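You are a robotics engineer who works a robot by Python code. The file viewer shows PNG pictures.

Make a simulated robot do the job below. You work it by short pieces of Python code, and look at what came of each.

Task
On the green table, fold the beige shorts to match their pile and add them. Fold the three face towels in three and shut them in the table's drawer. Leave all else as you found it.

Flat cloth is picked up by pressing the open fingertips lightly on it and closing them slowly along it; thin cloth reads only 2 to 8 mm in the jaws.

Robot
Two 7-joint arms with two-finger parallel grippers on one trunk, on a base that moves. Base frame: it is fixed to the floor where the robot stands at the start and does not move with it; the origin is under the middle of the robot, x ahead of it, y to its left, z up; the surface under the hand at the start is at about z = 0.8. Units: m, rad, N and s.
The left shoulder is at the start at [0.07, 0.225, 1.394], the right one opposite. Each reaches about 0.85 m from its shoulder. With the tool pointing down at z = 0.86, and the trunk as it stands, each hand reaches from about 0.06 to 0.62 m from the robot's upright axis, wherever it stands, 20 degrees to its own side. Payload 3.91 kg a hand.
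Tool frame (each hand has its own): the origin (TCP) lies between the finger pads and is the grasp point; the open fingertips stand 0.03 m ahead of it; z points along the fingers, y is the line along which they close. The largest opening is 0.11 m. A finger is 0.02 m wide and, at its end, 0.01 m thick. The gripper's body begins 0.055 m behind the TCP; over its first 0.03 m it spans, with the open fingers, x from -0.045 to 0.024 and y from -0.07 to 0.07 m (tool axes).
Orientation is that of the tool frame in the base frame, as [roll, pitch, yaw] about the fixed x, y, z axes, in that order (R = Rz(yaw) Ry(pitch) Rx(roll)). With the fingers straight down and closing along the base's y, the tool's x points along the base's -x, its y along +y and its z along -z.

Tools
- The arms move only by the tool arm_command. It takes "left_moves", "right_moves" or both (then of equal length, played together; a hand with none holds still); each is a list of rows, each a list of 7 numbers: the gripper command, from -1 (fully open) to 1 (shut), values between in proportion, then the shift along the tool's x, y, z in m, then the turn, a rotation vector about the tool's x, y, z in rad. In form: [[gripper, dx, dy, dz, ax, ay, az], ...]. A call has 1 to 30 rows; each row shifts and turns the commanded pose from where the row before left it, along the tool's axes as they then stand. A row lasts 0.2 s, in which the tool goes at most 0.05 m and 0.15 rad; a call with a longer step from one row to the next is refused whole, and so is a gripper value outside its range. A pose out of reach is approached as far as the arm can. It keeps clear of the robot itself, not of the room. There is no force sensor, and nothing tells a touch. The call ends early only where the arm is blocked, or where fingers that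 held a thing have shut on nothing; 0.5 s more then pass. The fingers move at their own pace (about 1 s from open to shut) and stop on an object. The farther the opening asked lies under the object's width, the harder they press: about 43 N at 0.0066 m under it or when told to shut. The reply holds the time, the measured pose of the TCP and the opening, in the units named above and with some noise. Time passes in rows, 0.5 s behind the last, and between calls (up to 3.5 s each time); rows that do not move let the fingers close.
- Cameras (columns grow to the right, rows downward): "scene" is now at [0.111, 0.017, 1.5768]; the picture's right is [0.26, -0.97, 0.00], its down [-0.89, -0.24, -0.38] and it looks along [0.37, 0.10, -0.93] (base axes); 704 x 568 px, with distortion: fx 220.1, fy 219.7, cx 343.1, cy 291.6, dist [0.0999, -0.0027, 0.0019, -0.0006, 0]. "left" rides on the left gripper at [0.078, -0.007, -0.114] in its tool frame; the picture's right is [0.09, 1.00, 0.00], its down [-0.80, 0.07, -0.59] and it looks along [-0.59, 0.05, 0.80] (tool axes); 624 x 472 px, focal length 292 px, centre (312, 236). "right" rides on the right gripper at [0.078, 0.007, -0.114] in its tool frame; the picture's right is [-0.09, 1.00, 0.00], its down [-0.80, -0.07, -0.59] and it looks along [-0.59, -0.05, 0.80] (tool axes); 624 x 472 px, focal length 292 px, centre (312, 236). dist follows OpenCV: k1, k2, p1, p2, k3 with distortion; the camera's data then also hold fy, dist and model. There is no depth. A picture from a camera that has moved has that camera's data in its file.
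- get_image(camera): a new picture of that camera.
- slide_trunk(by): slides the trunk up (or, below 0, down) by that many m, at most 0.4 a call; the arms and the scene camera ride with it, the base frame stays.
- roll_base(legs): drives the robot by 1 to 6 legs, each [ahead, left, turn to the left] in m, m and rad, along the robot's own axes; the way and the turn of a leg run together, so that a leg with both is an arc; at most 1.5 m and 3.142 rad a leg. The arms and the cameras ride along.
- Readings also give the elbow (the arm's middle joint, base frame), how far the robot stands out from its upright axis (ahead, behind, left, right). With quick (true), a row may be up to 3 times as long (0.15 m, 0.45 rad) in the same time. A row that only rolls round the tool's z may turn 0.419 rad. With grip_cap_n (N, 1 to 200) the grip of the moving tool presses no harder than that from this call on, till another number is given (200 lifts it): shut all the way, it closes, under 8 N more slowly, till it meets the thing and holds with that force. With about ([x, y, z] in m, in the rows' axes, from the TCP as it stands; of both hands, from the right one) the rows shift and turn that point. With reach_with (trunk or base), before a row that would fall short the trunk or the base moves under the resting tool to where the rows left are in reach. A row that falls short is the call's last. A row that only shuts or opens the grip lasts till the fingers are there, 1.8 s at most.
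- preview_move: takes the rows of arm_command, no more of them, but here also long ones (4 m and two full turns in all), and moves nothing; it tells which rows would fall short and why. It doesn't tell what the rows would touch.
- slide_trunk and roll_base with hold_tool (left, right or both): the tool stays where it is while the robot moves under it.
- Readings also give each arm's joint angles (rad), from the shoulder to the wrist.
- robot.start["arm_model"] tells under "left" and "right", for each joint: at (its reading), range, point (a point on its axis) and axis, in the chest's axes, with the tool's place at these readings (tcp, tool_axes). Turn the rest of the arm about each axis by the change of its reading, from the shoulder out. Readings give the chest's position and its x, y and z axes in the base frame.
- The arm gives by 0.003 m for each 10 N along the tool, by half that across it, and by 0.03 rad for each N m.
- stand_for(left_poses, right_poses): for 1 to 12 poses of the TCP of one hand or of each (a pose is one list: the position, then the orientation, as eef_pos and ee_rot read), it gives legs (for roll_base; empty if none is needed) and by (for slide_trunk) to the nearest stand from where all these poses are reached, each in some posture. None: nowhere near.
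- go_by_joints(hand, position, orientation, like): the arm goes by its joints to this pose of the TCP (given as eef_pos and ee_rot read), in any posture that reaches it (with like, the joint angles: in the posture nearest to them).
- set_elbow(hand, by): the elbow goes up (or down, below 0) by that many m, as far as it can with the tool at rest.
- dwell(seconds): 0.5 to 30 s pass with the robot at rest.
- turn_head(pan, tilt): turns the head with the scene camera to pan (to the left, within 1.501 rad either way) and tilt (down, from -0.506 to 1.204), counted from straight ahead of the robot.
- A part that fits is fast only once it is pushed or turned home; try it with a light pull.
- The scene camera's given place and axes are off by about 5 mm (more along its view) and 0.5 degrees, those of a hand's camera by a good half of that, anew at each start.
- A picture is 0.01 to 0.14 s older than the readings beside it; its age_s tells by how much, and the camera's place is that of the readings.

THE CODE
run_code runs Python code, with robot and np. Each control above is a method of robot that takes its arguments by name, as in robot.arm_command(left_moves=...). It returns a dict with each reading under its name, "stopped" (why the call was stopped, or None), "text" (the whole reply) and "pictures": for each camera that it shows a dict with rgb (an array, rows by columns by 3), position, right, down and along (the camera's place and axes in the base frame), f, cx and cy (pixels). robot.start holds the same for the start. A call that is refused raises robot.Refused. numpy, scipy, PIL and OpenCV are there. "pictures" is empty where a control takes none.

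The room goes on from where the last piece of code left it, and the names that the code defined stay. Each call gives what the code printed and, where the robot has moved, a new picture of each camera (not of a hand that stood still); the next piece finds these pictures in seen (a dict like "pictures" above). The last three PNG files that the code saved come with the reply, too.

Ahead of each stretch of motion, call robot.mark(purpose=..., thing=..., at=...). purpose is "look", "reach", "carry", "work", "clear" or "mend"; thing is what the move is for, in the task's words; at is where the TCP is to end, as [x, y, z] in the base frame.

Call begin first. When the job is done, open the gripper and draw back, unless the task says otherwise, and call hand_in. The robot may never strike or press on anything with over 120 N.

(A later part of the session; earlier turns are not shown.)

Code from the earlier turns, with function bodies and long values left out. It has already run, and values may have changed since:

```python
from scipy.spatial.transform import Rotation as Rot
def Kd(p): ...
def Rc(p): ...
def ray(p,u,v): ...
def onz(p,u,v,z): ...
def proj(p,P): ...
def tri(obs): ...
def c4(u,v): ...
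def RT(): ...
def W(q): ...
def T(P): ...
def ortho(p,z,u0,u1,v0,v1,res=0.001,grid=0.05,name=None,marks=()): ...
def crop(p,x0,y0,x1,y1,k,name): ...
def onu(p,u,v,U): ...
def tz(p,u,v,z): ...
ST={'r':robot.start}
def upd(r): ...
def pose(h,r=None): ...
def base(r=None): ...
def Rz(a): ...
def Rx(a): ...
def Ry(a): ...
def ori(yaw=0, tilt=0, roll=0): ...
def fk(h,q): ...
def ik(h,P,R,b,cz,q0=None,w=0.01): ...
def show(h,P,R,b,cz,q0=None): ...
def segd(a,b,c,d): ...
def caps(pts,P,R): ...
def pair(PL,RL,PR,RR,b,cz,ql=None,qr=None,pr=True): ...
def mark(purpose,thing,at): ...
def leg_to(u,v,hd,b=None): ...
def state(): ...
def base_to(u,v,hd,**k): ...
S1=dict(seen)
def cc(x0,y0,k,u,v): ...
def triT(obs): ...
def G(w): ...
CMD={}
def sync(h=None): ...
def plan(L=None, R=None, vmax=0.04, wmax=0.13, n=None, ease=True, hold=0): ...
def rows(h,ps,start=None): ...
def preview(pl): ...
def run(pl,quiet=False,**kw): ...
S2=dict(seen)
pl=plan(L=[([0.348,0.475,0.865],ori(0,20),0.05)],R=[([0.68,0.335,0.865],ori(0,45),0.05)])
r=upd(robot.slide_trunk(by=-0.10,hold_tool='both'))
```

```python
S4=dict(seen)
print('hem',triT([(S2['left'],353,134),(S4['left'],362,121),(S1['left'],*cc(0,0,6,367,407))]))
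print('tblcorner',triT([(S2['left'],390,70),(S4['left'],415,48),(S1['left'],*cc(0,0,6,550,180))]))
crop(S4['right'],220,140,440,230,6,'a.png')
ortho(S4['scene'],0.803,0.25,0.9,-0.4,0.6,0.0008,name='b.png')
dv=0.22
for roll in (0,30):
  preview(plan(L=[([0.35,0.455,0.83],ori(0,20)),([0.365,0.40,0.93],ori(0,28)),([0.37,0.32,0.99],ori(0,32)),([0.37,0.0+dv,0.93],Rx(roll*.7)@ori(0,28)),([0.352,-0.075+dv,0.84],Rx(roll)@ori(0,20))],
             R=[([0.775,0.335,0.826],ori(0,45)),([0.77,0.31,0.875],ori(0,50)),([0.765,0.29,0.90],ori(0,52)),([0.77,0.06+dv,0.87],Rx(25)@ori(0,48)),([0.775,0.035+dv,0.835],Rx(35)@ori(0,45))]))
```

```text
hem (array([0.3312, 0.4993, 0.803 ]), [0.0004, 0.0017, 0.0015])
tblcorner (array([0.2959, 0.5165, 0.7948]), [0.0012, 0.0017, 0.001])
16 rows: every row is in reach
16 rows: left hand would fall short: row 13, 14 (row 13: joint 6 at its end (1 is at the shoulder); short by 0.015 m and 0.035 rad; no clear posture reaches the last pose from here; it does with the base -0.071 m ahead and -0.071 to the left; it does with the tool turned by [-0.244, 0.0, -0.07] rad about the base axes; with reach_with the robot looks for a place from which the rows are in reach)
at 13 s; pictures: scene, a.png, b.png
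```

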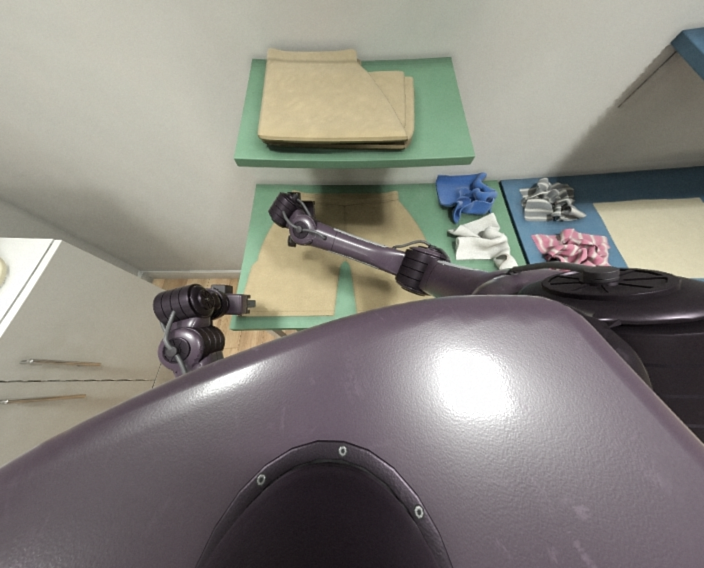

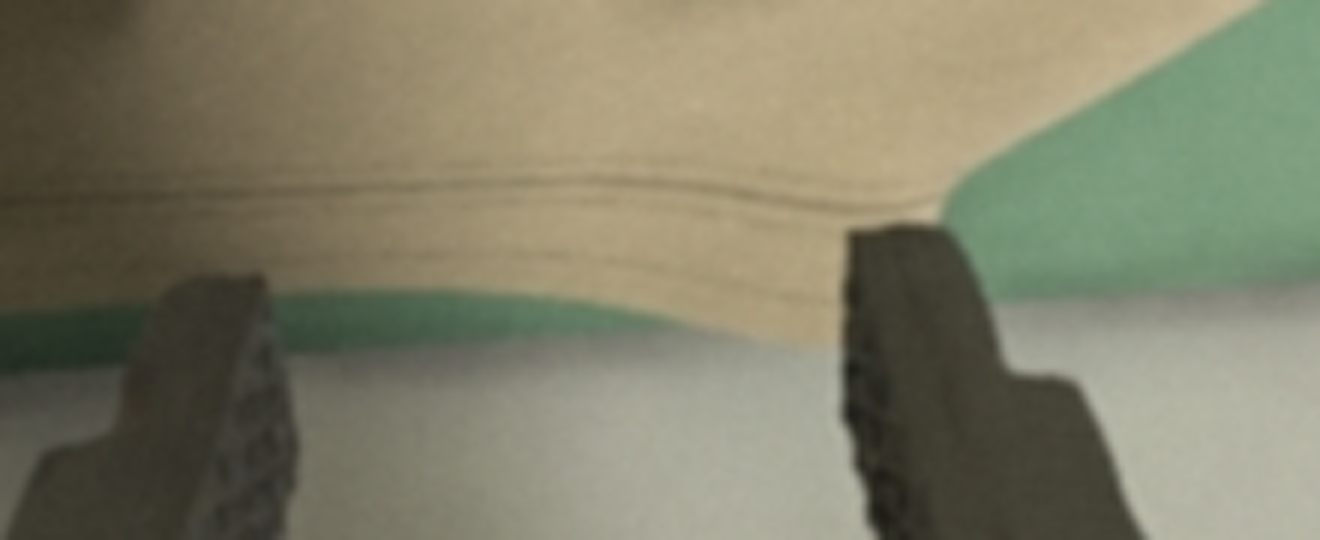

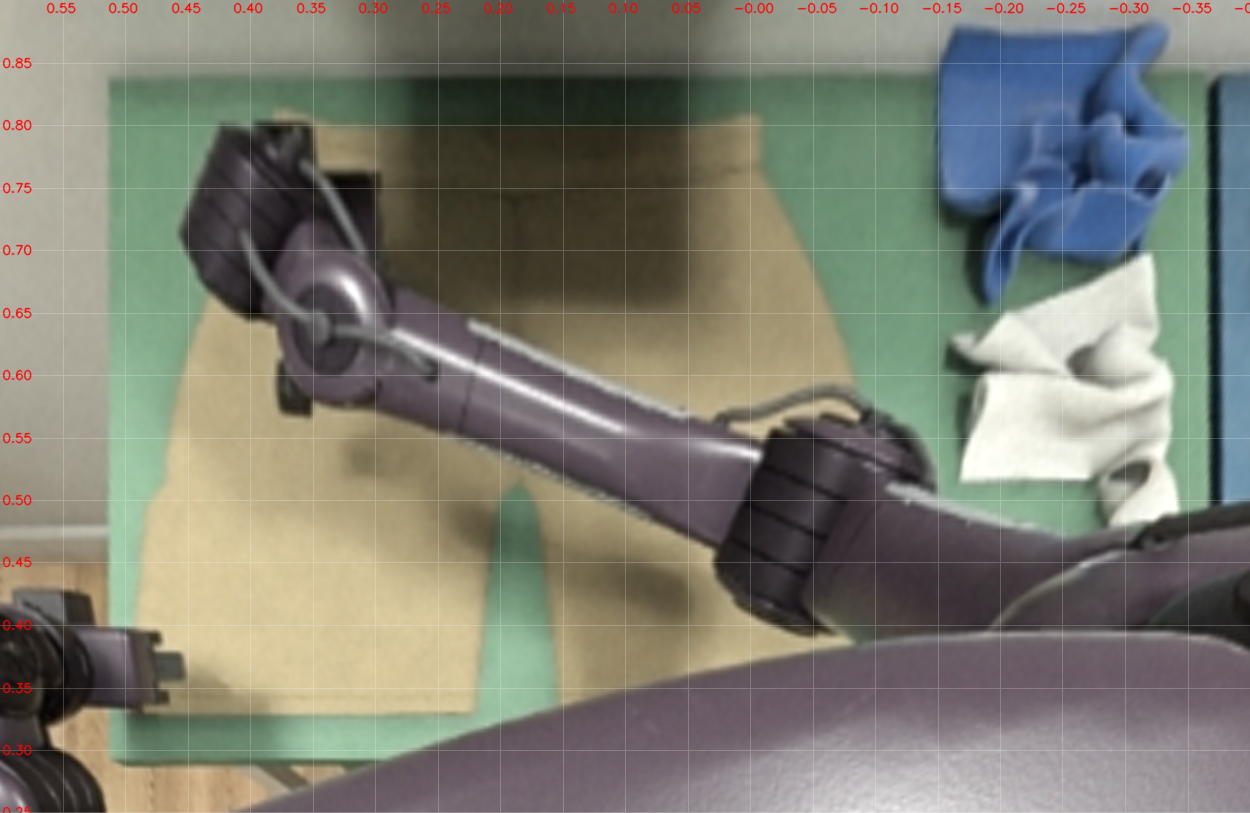

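```python
print(triT([(S4['right'],*cc(220,140,6,945,205)),(S2['right'],384,187)]),tz(S4['right'],*cc(220,140,6,945,205),0.803))
mark('reach','beige shorts',[0.346,0.477,0.831])
pl=plan(L=[([0.347,0.477,0.852],ori(0,20),0.05),([0.347,0.477,0.832],)],R=[([0.765,0.357,0.852],ori(0,45),0.05),([0.774,0.357,0.829],)],vmax=0.03);run(pl);
```

```text
(array([0.8177, 0.3928, 0.795 ]), [0.0, 0.0]) [0.7954 0.3885 0.803 ]
left at [0.3455 0.4764 0.8338] dev [-0.0015 -0.0006  0.0018] ang 0.004 w 0.0488 q [-0.4  -0.14 -0.    2.17 -0.12 -1.44 -0.3 ] elb [-0.05  0.34  0.96]
right at [0.7739 0.3566 0.8309] dev [-0.0001 -0.0004  0.0019] ang 0.006 w 0.049 q [ 0.91 -0.12 -0.83  0.47  0.2  -0.84  0.95] elb [0.39 0.12 1.07]
["left joints allow a turn about the tool's z of: [3.84, -3.142]", "right joints allow a turn about the tool's z of: [1.222, -5.061]"]
at 15 s; pictures: scene, right, left
```

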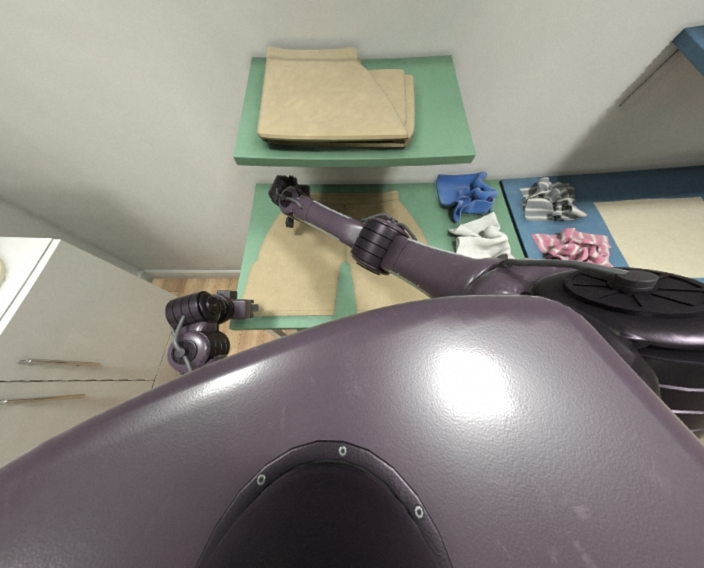

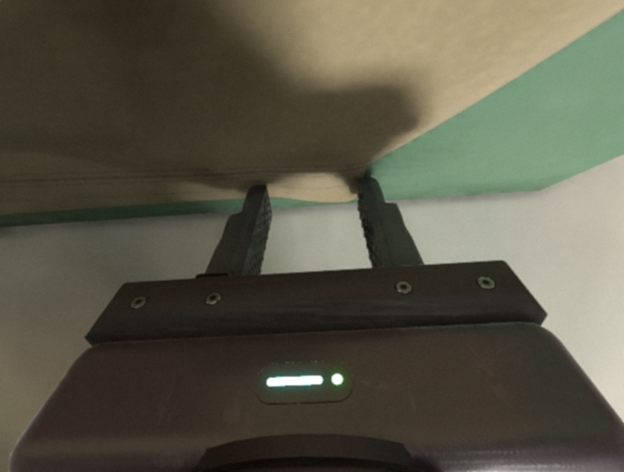

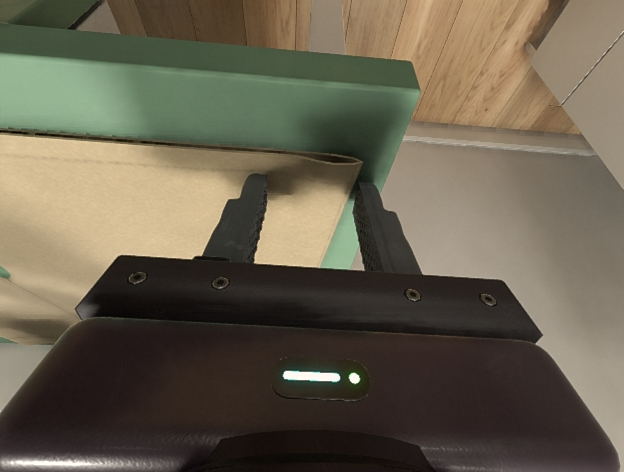

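```python
S5=dict(seen)
crop(S5['right'],220,140,440,230,6,'a.png');crop(S5['left'],220,130,440,230,6,'b.png')
print('hem',triT([(S2['left'],353,134),(S4['left'],362,121),(S5['left'],362,162)]))
print('tblcorner',triT([(S2['left'],390,70),(S4['left'],415,48),(S5['left'],420,92)]))
for h in ('left','right'):
    P,R=pose(h);w=ST['r'][h+'_gripper_width']
    print(h,[proj(S5[h],W(P+R@np.array([x,sg*w/2,0.03])))[0].round(1) for sg in(-1,1) for x in (0.01,0.005,-0.01)])
```

```text
hem (array([0.3308, 0.4989, 0.8046]), [0.0003, 0.0011, 0.0009])
tblcorner (array([0.2944, 0.5142, 0.802 ]), [0.0004, 0.0005, 0.0003])
left [array([267.1, 175.4]), array([267.1, 183.9]), array([267.3, 207.7]), array([357.9, 182.7]), array([356.2, 191. ]), array([351.6, 214. ])]
right [array([265.3, 182.2]), array([267. , 190.5]), array([271.7, 213.6]), array([356.8, 174.7]), array([356.8, 183.3]), array([356.7, 207.2])]
at 15 s; pictures: a.png, b.png
```

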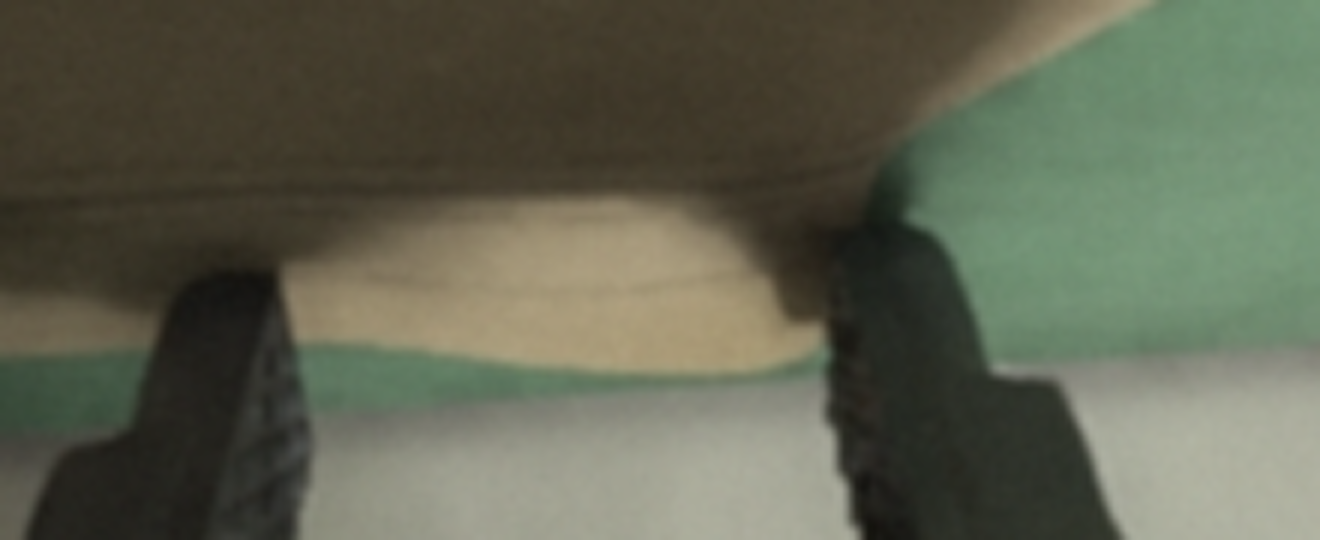

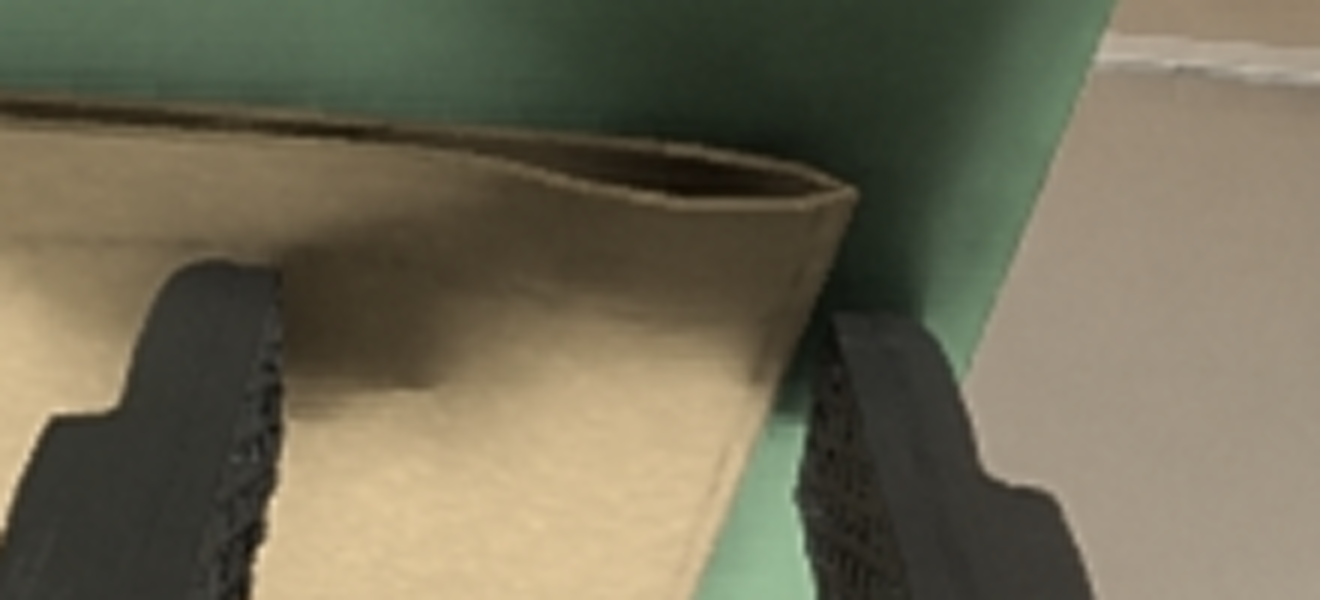

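```python
mark('reach','beige shorts',[0.347,0.477,0.829])
pl=plan(L=[([0.347,0.477,0.8285],)],R=[([0.774,0.357,0.826],)],n=1,hold=1);run(pl);
```

```text
left at [0.3458 0.4766 0.8332] dev [-0.0012 -0.0004  0.0047] ang 0.006 w 0.0488 q [-0.4  -0.14  0.    2.16 -0.12 -1.44 -0.31] elb [-0.05  0.34  0.96]
right at [0.7738 0.3565 0.8306] dev [-0.0002 -0.0005  0.0046] ang 0.006 w 0.049 q [ 0.92 -0.13 -0.83  0.46  0.2  -0.83  0.96] elb [0.39 0.12 1.08]
["left joints allow a turn about the tool's z of: [3.84, -2.443]", "right joints allow a turn about the tool's z of: [1.396, -5.061]"]
at 16 s; pictures: scene
```

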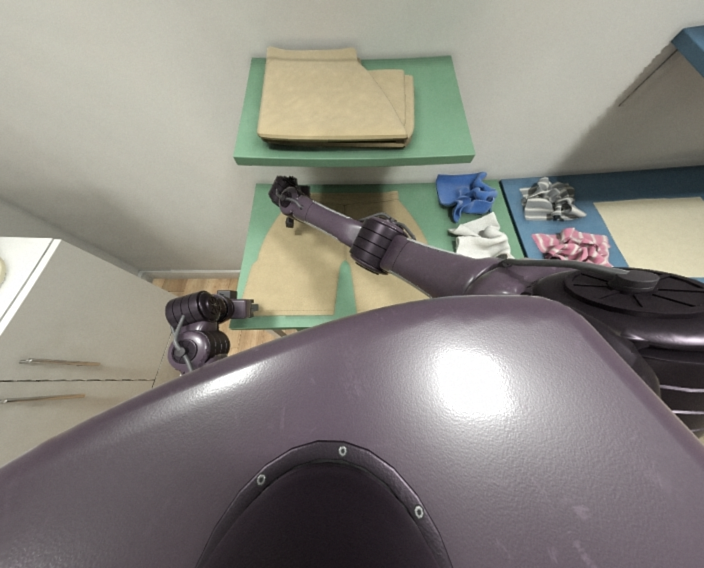

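```python
def pics(*ks):
    return {k:robot.get_image(camera=k)['pictures'][k] for k in (ks or ('scene','left','right'))}
def closing(h,shift,dz=0.0,n=6,wend=0.012):
    P,R,w=CMD[h];out=[]
    for i in range(1,n+1):
        f=i/n;out.append((P+np.array(shift)*f*(1-wend/w)+np.array([0,0,dz]),R,w+(wend-w)*f))
    out+=[(P+np.array(shift)+np.array([0,0,dz]),R,0.0)]*2
    return out
mark('work','beige shorts',[0.347,0.455,0.83])
run({'left':closing('left',[0,-0.021,0],0.0015),'right':closing('right',[0,-0.021,0],0.0015)})
S6=pics();crop(S6['right'],200,110,440,270,5,'a.png');crop(S6['left'],200,110,440,270,5,'b.png')
```

```text
left at [0.3456 0.4544 0.8336] dev [-0.0014 -0.0016  0.0036] ang 0.003 w 0.004 q [-0.42 -0.04 -0.11  2.18 -0.07 -1.42 -0.21] elb [-0.07  0.36  0.96]
right at [0.7726 0.3373 0.8314] dev [-0.0014  0.0013  0.0039] ang 0.008 w 0.0045 q [ 0.84 -0.04 -0.82  0.65  0.21 -0.88  0.92] elb [0.39 0.09 1.05]
["left joints allow a turn about the tool's z of: [4.712, -2.967]", "right joints allow a turn about the tool's z of: [1.571, -5.934]"]
at 18 s; pictures: scene, right, left, a.png, b.png
```

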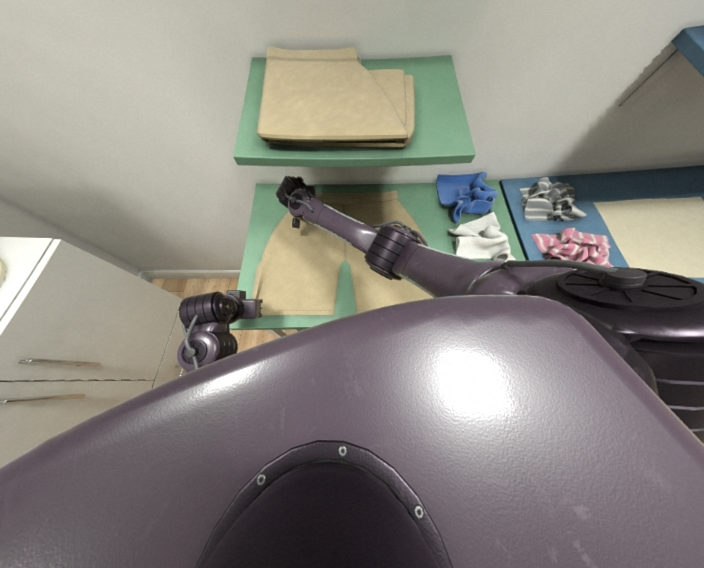

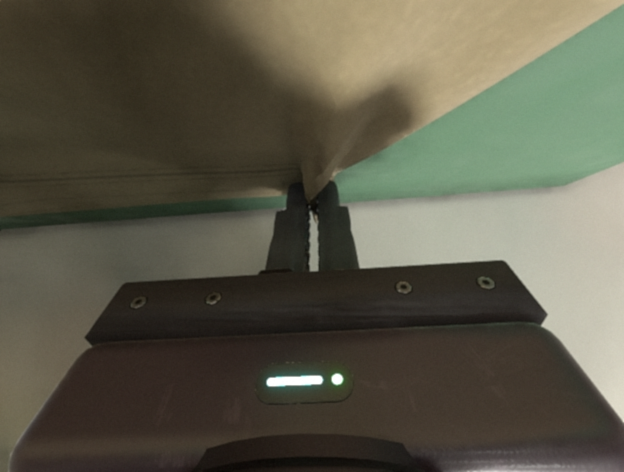

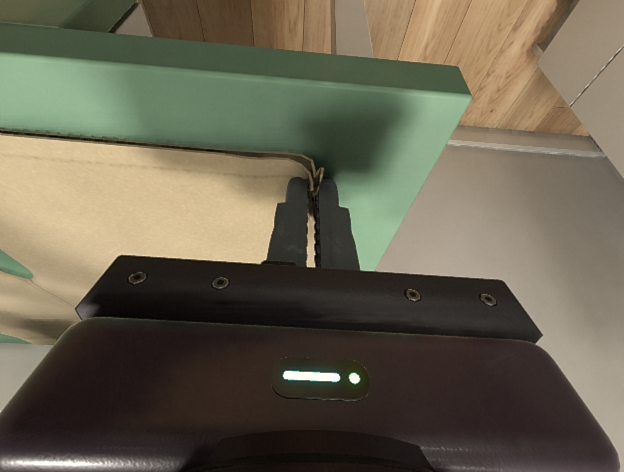

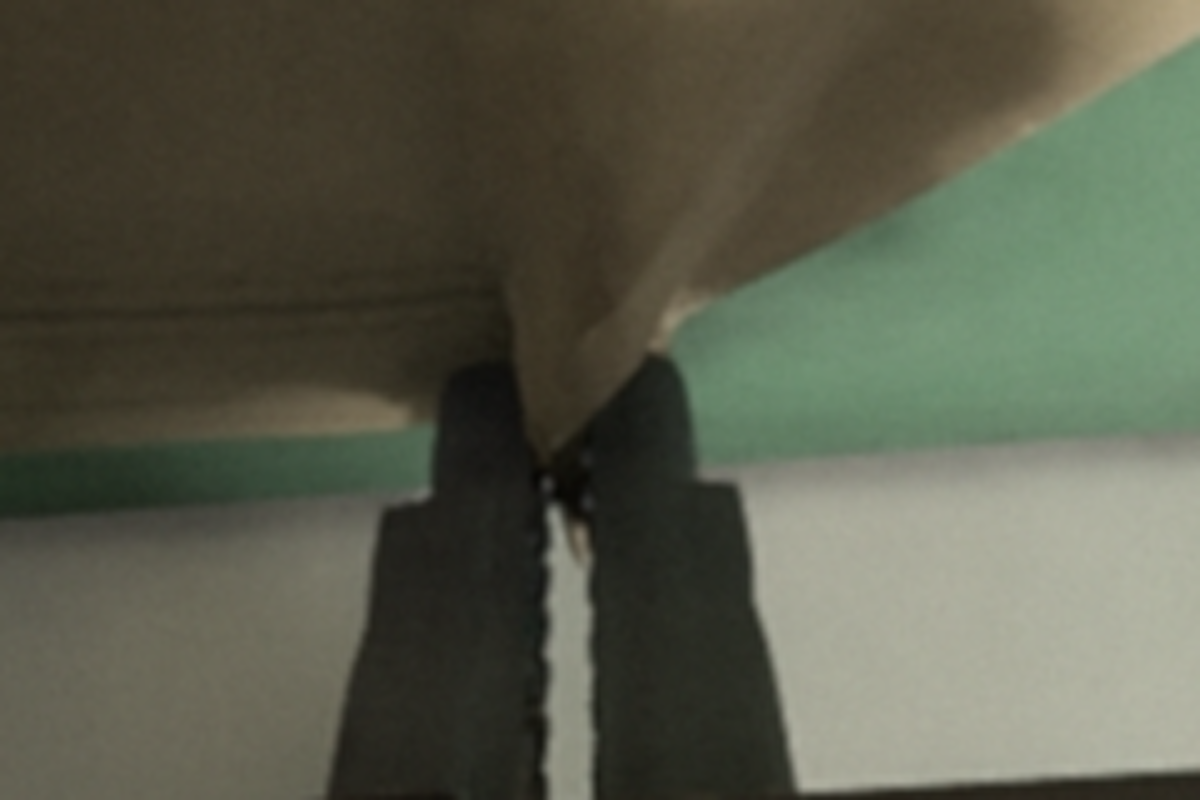

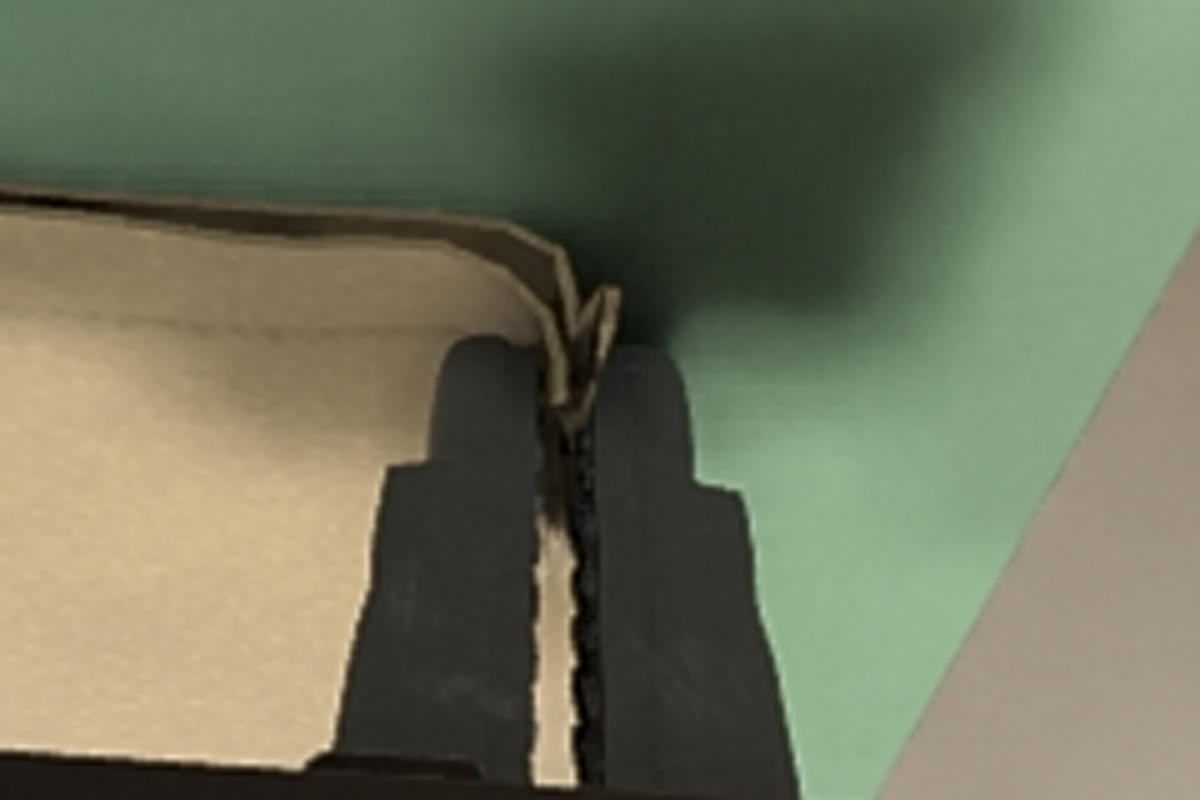

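```python
def tip(P,R,w=None): return (np.array(P,float)-0.03*R[:,2],R,w)
dv=0.21
L1=[tip([0.36,0.43,0.86],ori(0,24)),tip([0.368,0.37,0.94],ori(0,30)),tip([0.372,0.30,0.985],ori(0,36))]
R1=[tip([0.792,0.325,0.835],ori(0,47)),tip([0.788,0.305,0.865],Rx(5)@ori(0,51)),tip([0.785,0.285,0.885],Rx(10)@ori(0,54))]
preview(plan(L=L1,R=R1))
for roll in (0,15,25):
  L2=[tip([0.368,0.01+dv,0.94],Rx(roll*.5)@ori(0,32)),tip([0.36,-0.045+dv,0.87],Rx(roll*.8)@ori(0,26)),tip([0.355,-0.07+dv,0.82],Rx(roll)@ori(0,24))]
  R2=[tip([0.788,0.06+dv,0.865],Rx(22)@ori(0,51)),tip([0.792,0.048+dv,0.84],Rx(32)@ori(0,47)),tip([0.794,0.042+dv,0.822],Rx(40)@ori(0,45))]
  preview(plan(L=L1+L2,R=R1+R2))
```

```text
8 rows: every row is in reach
14 rows: every row is in reach
14 rows: every row is in reach
14 rows: every row is in reach
at 18 s; pictures: scene
```

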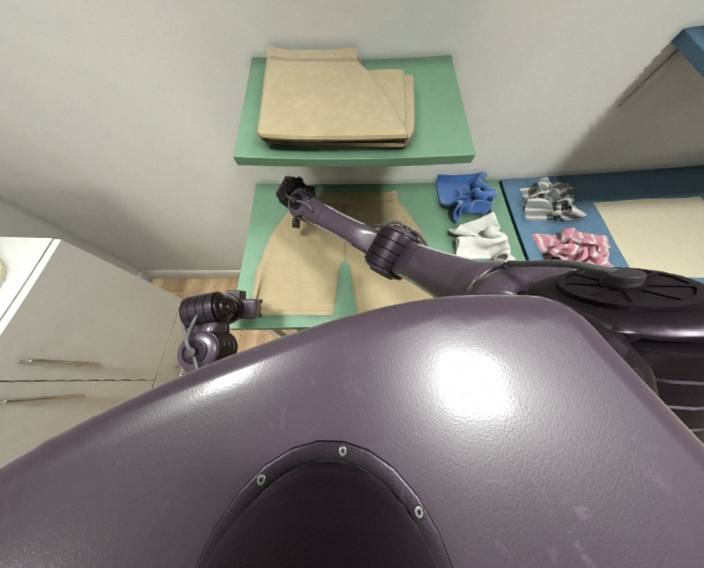

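```python
mark('work','beige shorts',L1[-1][0])
run(plan(L=L1,R=R1,vmax=0.032));state()
```

```text
left at [0.3534 0.299  1.0093] dev [-0.0009 -0.001   0.    ] ang 0.007 w 0.004 q [ 0.13  0.39 -0.89  2.5  -0.17 -1.75  0.8 ] elb [0.04 0.52 0.96]
right at [0.7605 0.2805 0.9032] dev [-0.0002 -0.0014  0.0008] ang 0.003 w 0.0045 q [ 0.61  0.26 -0.76  1.27  0.33 -0.96  0.89] elb [ 0.37 -0.01  1.01]
["left joints allow a turn about the tool's z of: [0.349, -2.443]", "right joints allow a turn about the tool's z of: [1.571, -6.283]"]
t 20.3 stopped None base [0.037 0.173] 19.9 chest z 1.244
  left [0.3534 0.299  1.0093] zax [ 0.59  0.01 -0.81] yax [-0.    1.    0.01] w 0.004 q [ 0.13  0.39 -0.89  2.5  -0.17 -1.75  0.8 ] elb [0.04 0.52 0.96]
  right [0.7605 0.2805 0.9032] zax [ 0.81  0.1  -0.58] yax [0.   0.98 0.17] w 0.0045 q [ 0.61  0.26 -0.76  1.27  0.33 -0.96  0.89] elb [ 0.37 -0.01  1.01]
at 20 s; pictures: scene, right, left
```

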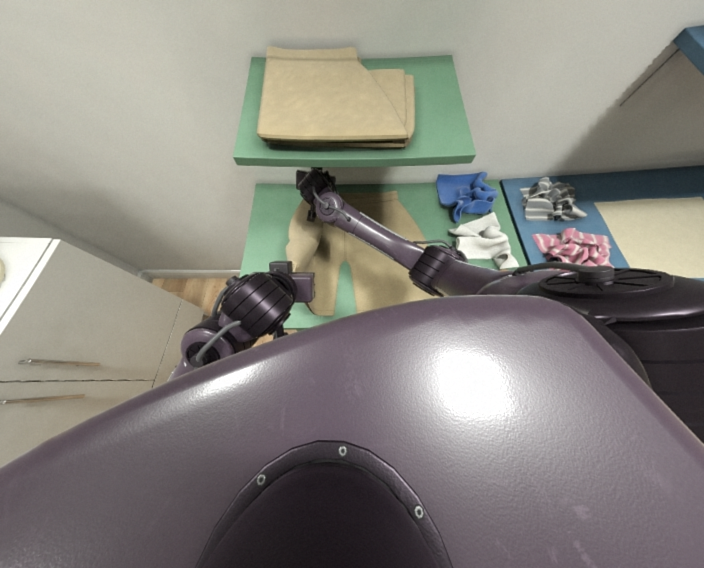

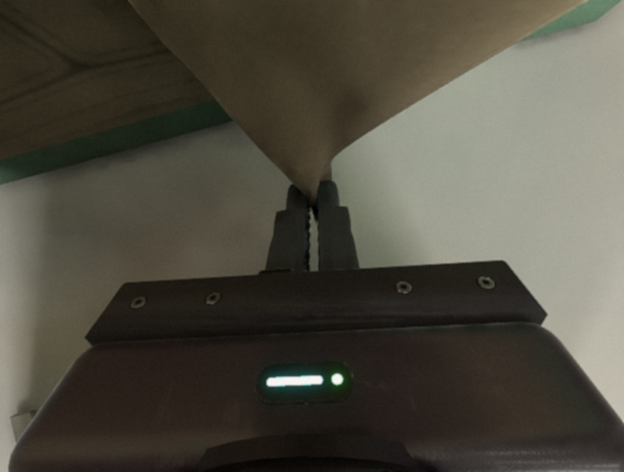

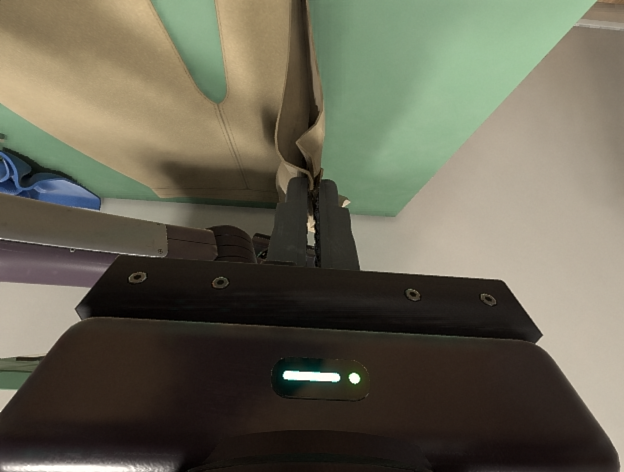

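```python
def ride(u,v,hd,**k):
    r=base_to(u,v,hd,**k);sync()
    ex=[l for l in r['text'].split('\n') if not any(l.startswith(x) for x in ('time_s','left_','right_','trunk travel','robot x','stands out','chest ','head pan'))]
    if ex: print(ex)
    state();return r
mark('work','beige shorts',[0.353,0.09,1.01])
ride(0.037,-0.037,19.9)
S7=pics();ortho(S7['scene'],0.802,0.25,0.9,-0.4,0.6,0.0008,name='a.png');
```

```text
t 22.7 stopped None base [ 0.04  -0.036] 20.1 chest z 1.244
  left [0.3549 0.086  1.0101] zax [ 0.59  0.   -0.81] yax [0. 1. 0.] w 0.004 q [ 0.12  0.38 -0.88  2.5  -0.16 -1.75  0.79] elb [0.04 0.31 0.96]
  right [0.7614 0.0673 0.9036] zax [ 0.81  0.1  -0.58] yax [0.   0.99 0.17] w 0.0045 q [ 0.61  0.26 -0.76  1.27  0.32 -0.96  0.89] elb [ 0.37 -0.22  1.01]
at 23 s; pictures: scene, right, left, a.png
```

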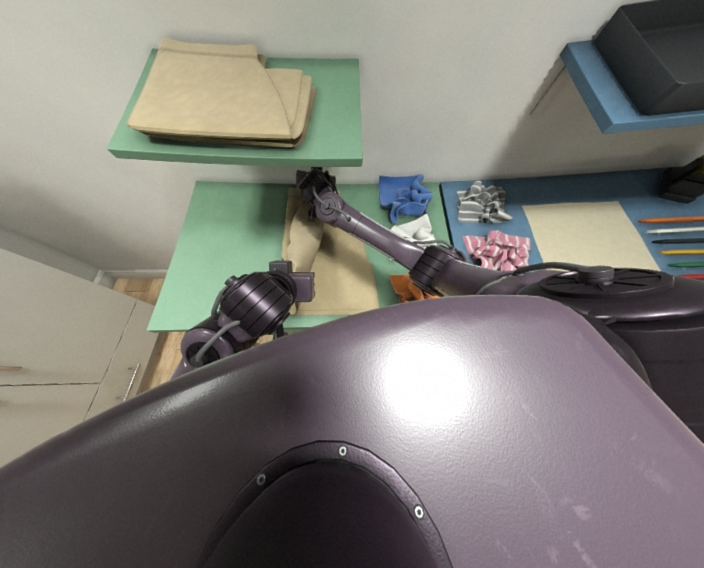

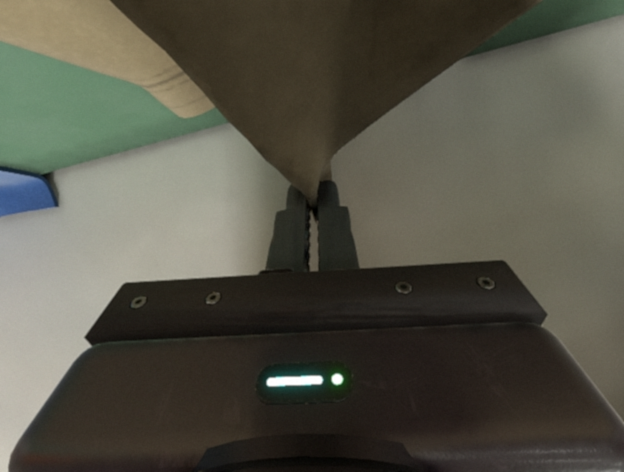

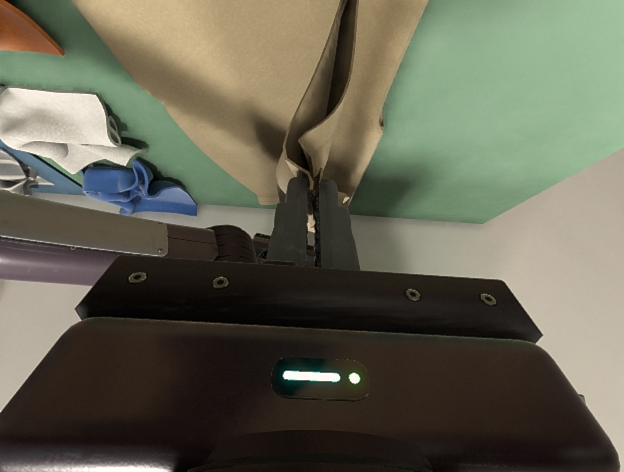

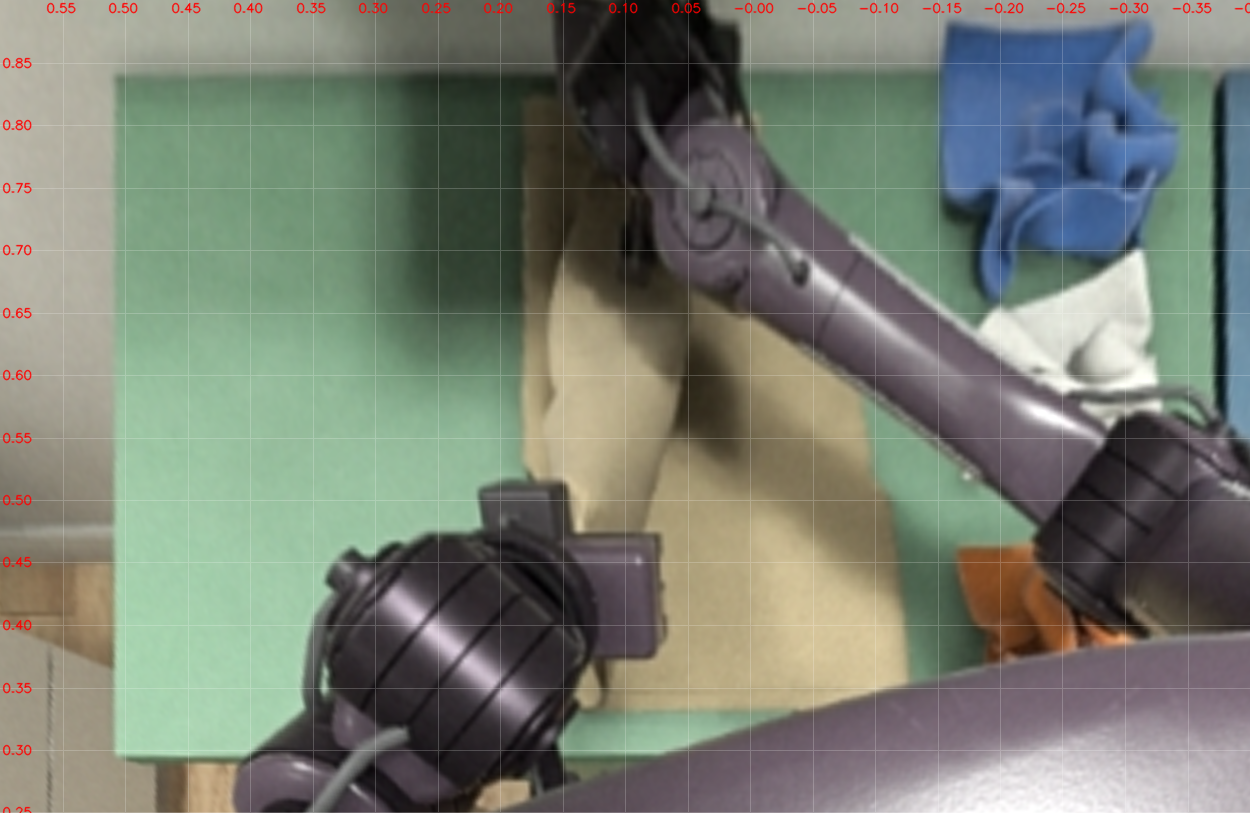

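```python
roll=15
L2=[tip([0.368,0.0,0.945],Rx(roll*.4)@ori(0,32)),tip([0.361,-0.057,0.875],Rx(roll*.8)@ori(0,26)),tip([0.358,-0.079,0.822],Rx(roll)@ori(0,22))]
R2=[tip([0.788,0.060,0.865],Rx(22)@ori(0,51)),tip([0.792,0.049,0.843],Rx(32)@ori(0,47)),tip([0.794,0.043,0.827],Rx(40)@ori(0,45))]
pl=plan(L=L2,R=R2,vmax=0.03);pv=preview(pl)
if 'every row' in pv['text']:
    mark('work','beige shorts',L2[-1][0]);run(pl)
    S8=pics();ortho(S8['scene'],0.804,0.25,0.9,-0.4,0.6,0.0008,name='a.png');
```

```text
10 rows: every row is in reach
left at [ 0.3467 -0.0865  0.8489] dev [-0.0001 -0.0003  0.    ] ang 0.002 w 0.004 q [ 0.4  -0.06 -1.47  1.7  -0.24 -1.85  1.29] elb [0.15 0.2  0.97]
right at [0.7722 0.0292 0.8427] dev [-0.0006 -0.0002 -0.0006] ang 0.004 w 0.0043 q [ 0.39  0.2  -0.22  1.19 -0.25 -0.5   1.17] elb [ 0.32 -0.23  0.98]
["left joints allow a turn about the tool's z of: [0.873, -1.047]", "right joints allow a turn about the tool's z of: [0.175, -6.109]"]
at 26 s; pictures: scene, right, left, a.png
```

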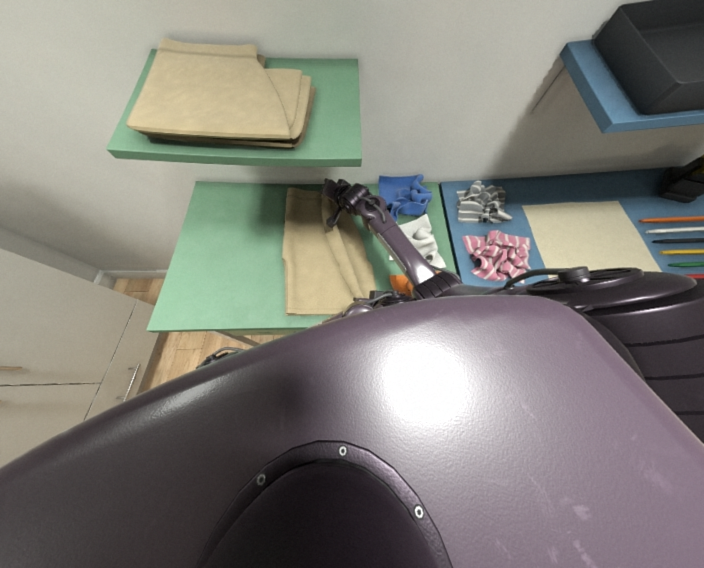

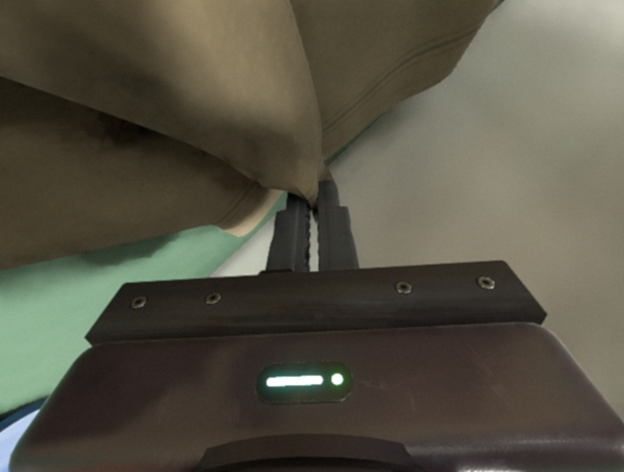

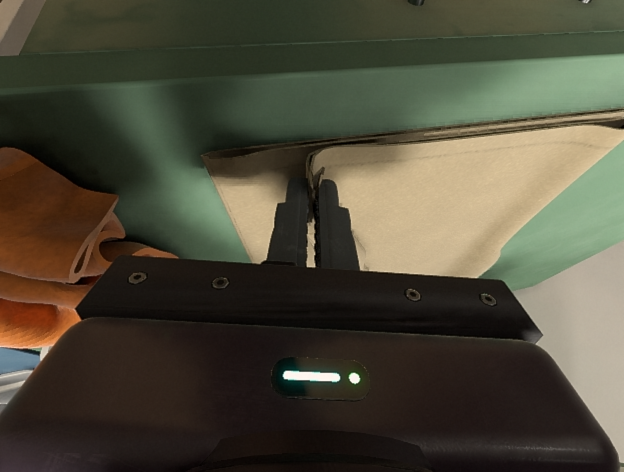

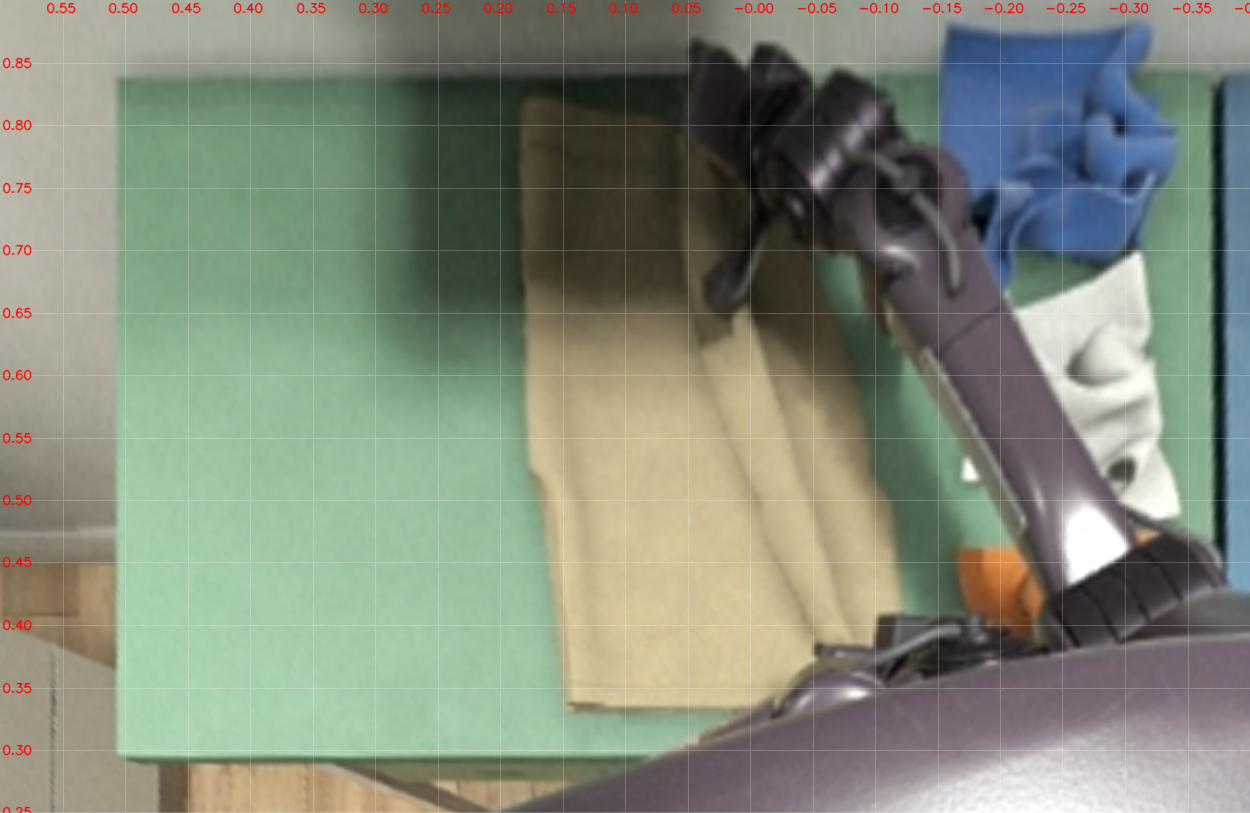

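```python
L3=[tip([0.358,-0.090,0.816],Rx(10)@ori(0,20),0.024),tip([0.358,-0.115,0.815],Rx(5)@ori(0,18),0.024),tip([0.358,-0.138,0.822],Rx(0)@ori(0,16),0.024),tip([0.358,-0.145,0.865],Rx(0)@ori(0,16),0.024)]
R3=[tip([0.794,0.030,0.823],Rx(30)@ori(0,45),0.024),tip([0.793,0.003,0.821],Rx(25)@ori(0,45),0.024),tip([0.79,-0.025,0.826],Rx(22)@ori(0,45),0.024),tip([0.775,-0.05,0.87],Rx(20)@ori(0,45),0.024)]
pl=plan(L=L3,R=R3,vmax=0.016)
for h in pl: pl[h]=[(CMD[h][0],CMD[h][1],0.024)]+[(p,r_,0.024) for p,r_,w in pl[h]]
pv=preview(pl)
if 'every row' in pv['text']:
    mark('clear','beige shorts',L3[-1][0]);run(pl)
    S9=pics();ortho(S9['scene'],0.804,0.25,0.9,-0.4,0.6,0.0008,name='a.png');
```

```text
11 rows: left hand would fall short: row 6, 7, 8, 9, 10, 11 (row 6: the arm would meet the robot's body; short by 0.012 m and 0.052 rad; no clear posture reaches the last pose from here; it does with the base -0.071 m ahead and -0.071 to the left; it does with the tool turned by [-0.489, -0.105, -0.14] rad about the base axes; with reach_with the robot looks for a place from which the rows are in reach)
at 26 s; pictures: scene
```

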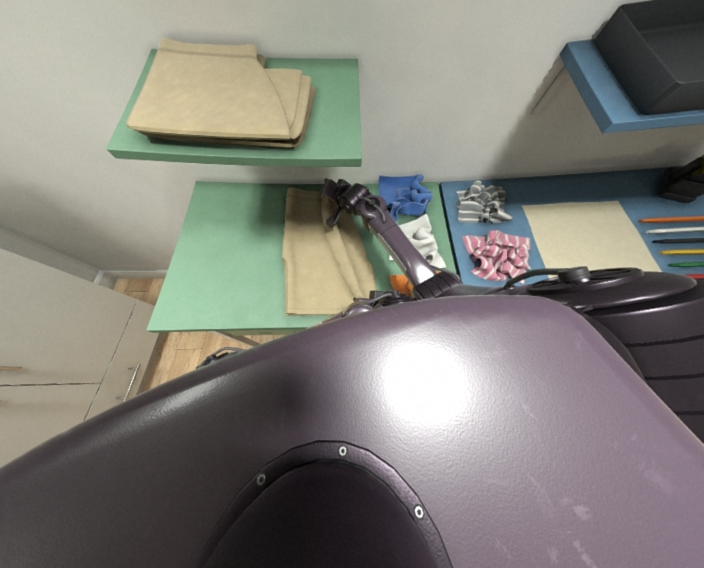

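```python
L3=[tip([0.358,-0.090,0.817],Rx(5)@ori(0,20),0.024),tip([0.358,-0.115,0.816],Rx(-6)@ori(0,18),0.024),tip([0.358,-0.138,0.823],Rx(-16)@ori(0,16),0.024),tip([0.358,-0.143,0.865],Rx(-22)@ori(0,16),0.024)]
pl=plan(L=L3,R=R3,vmax=0.016)
for h in pl: pl[h]=[(CMD[h][0],CMD[h][1],0.024)]+[(p,r_,0.024) for p,r_,w in pl[h]]
pv=preview(pl)
if 'every row' in pv['text']:
    mark('clear','beige shorts',L3[-1][0]);run(pl)
    S9=pics();ortho(S9['scene'],0.804,0.25,0.9,-0.4,0.6,0.0008,name='a.png');
```

```text
11 rows: every row is in reach
left at [ 0.3494 -0.1321  0.8913] dev [-0.0004  0.0001 -0.0004] ang 0.004 w 0.024 q [-0.05 -0.08 -1.02  1.91 -0.31 -1.49  1.02] elb [0.04 0.16 0.95]
right at [ 0.754  -0.0572  0.8906] dev [0.0002 0.     0.0007] ang 0.004 w 0.0243 q [ 0.31  0.38 -0.21  1.52 -0.32 -0.88  1.11] elb [ 0.31 -0.29  0.98]
["left joints allow a turn about the tool's z of: [0.873, -1.222]", "right joints allow a turn about the tool's z of: [0.698, -5.934]"]
at 34 s; pictures: scene, right, left, a.png
```

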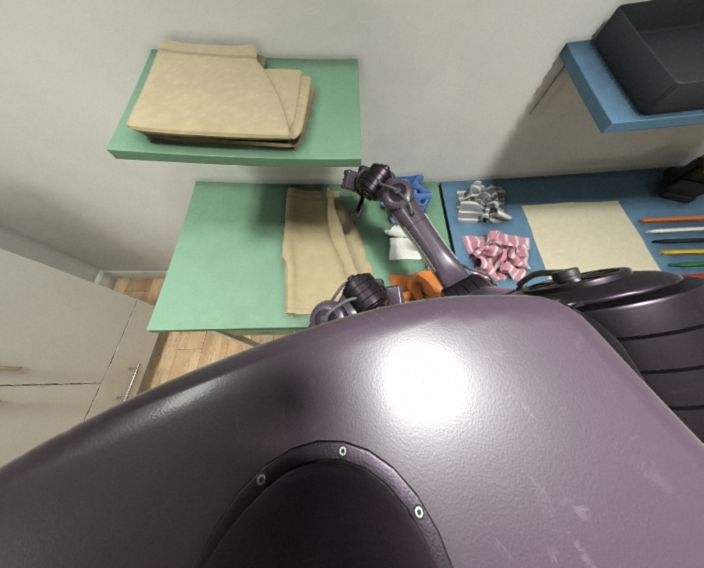

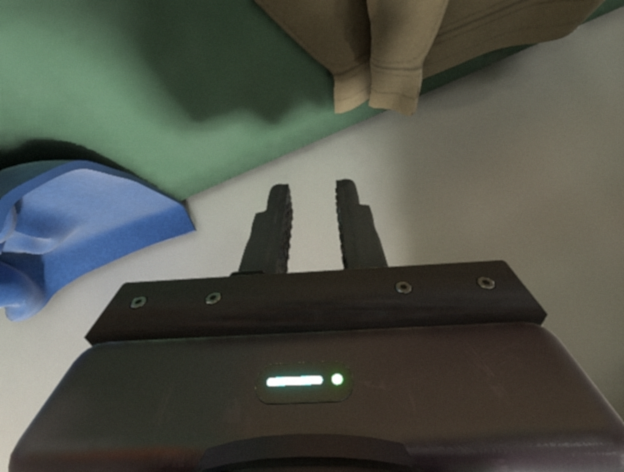

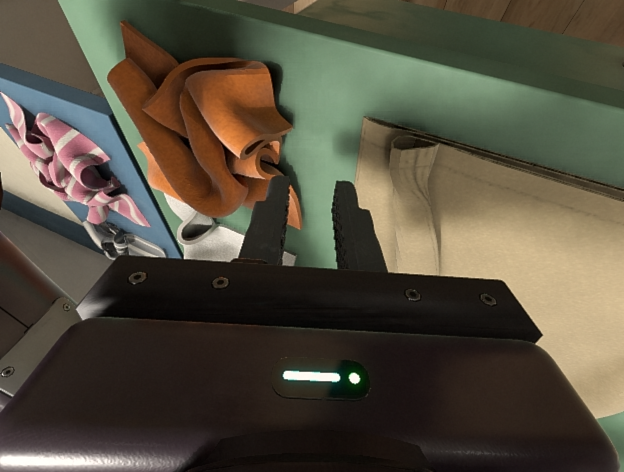

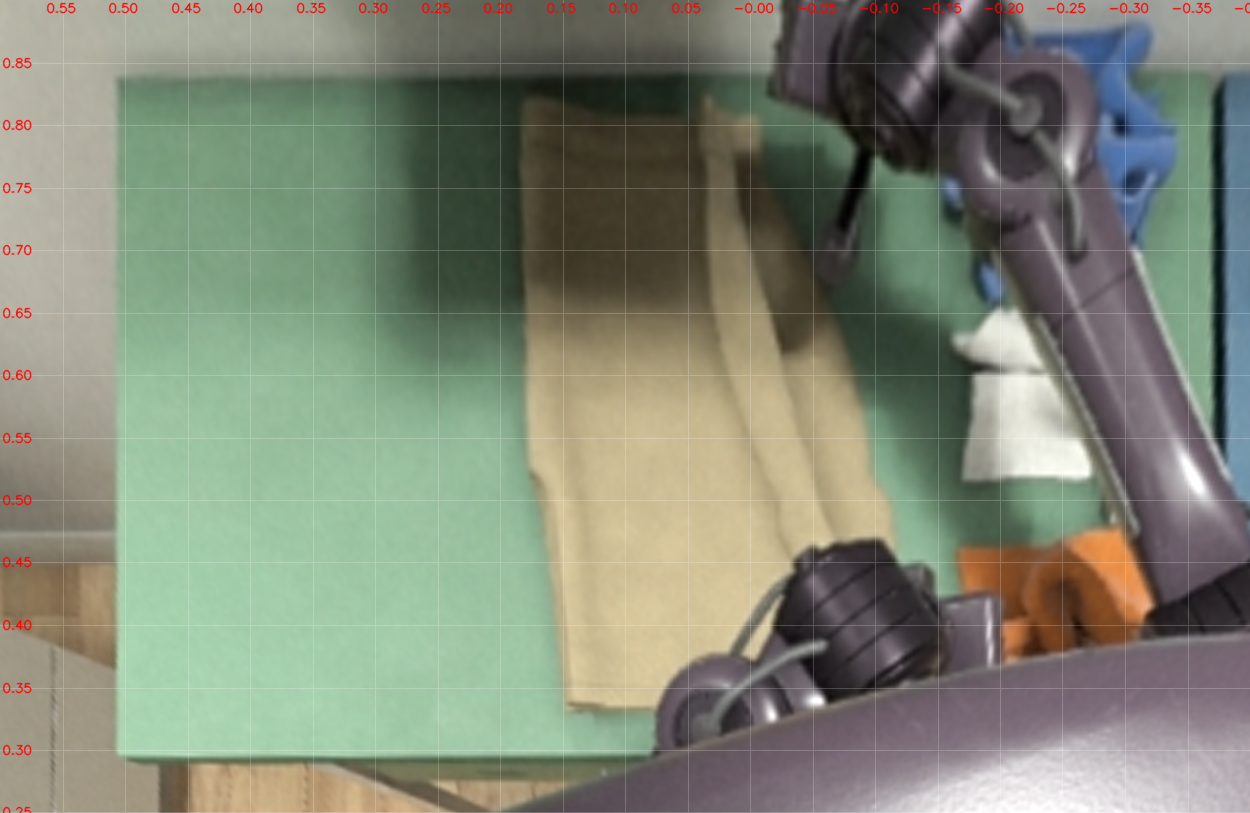

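```python
R4=[([0.68,-0.04,0.885],ori(35,42),0.05),([0.60,0.0,0.872],ori(75,33),0.09),tip([0.545,0.036,0.835],ori(107,27),0.11),tip([0.544,0.034,0.8135],ori(107,25),0.11)]
L4=[([0.37,-0.02,0.90],Rx(-10)@ori(-15,14),0.04),([0.40,0.10,0.90],ori(-45,8),0.06),([0.44,0.19,0.885],ori(-80,3),0.06),([0.46,0.20,0.87],ori(-90,0),0.06)]
pl=plan(L=L4,R=R4,vmax=0.04);pv=preview(pl)
if 'every row' in pv['text']:
    mark('mend','beige shorts',R4[-1][0]);run(pl)
    S10=pics();ortho(S10['scene'],0.806,0.25,0.9,-0.4,0.6,0.0008,name='a.png');
```

```text
19 rows: left hand would fall short: row 7, 8, 9, 10, 11, 12, 13, 14, 16, 17, 18, 19 (row 7: the arm would meet the robot's body; short by 0.011 m and 0.035 rad; another posture of the arm reaches the last pose; with reach_with the robot looks for a place from which the rows are in reach)
at 34 s; pictures: scene
```

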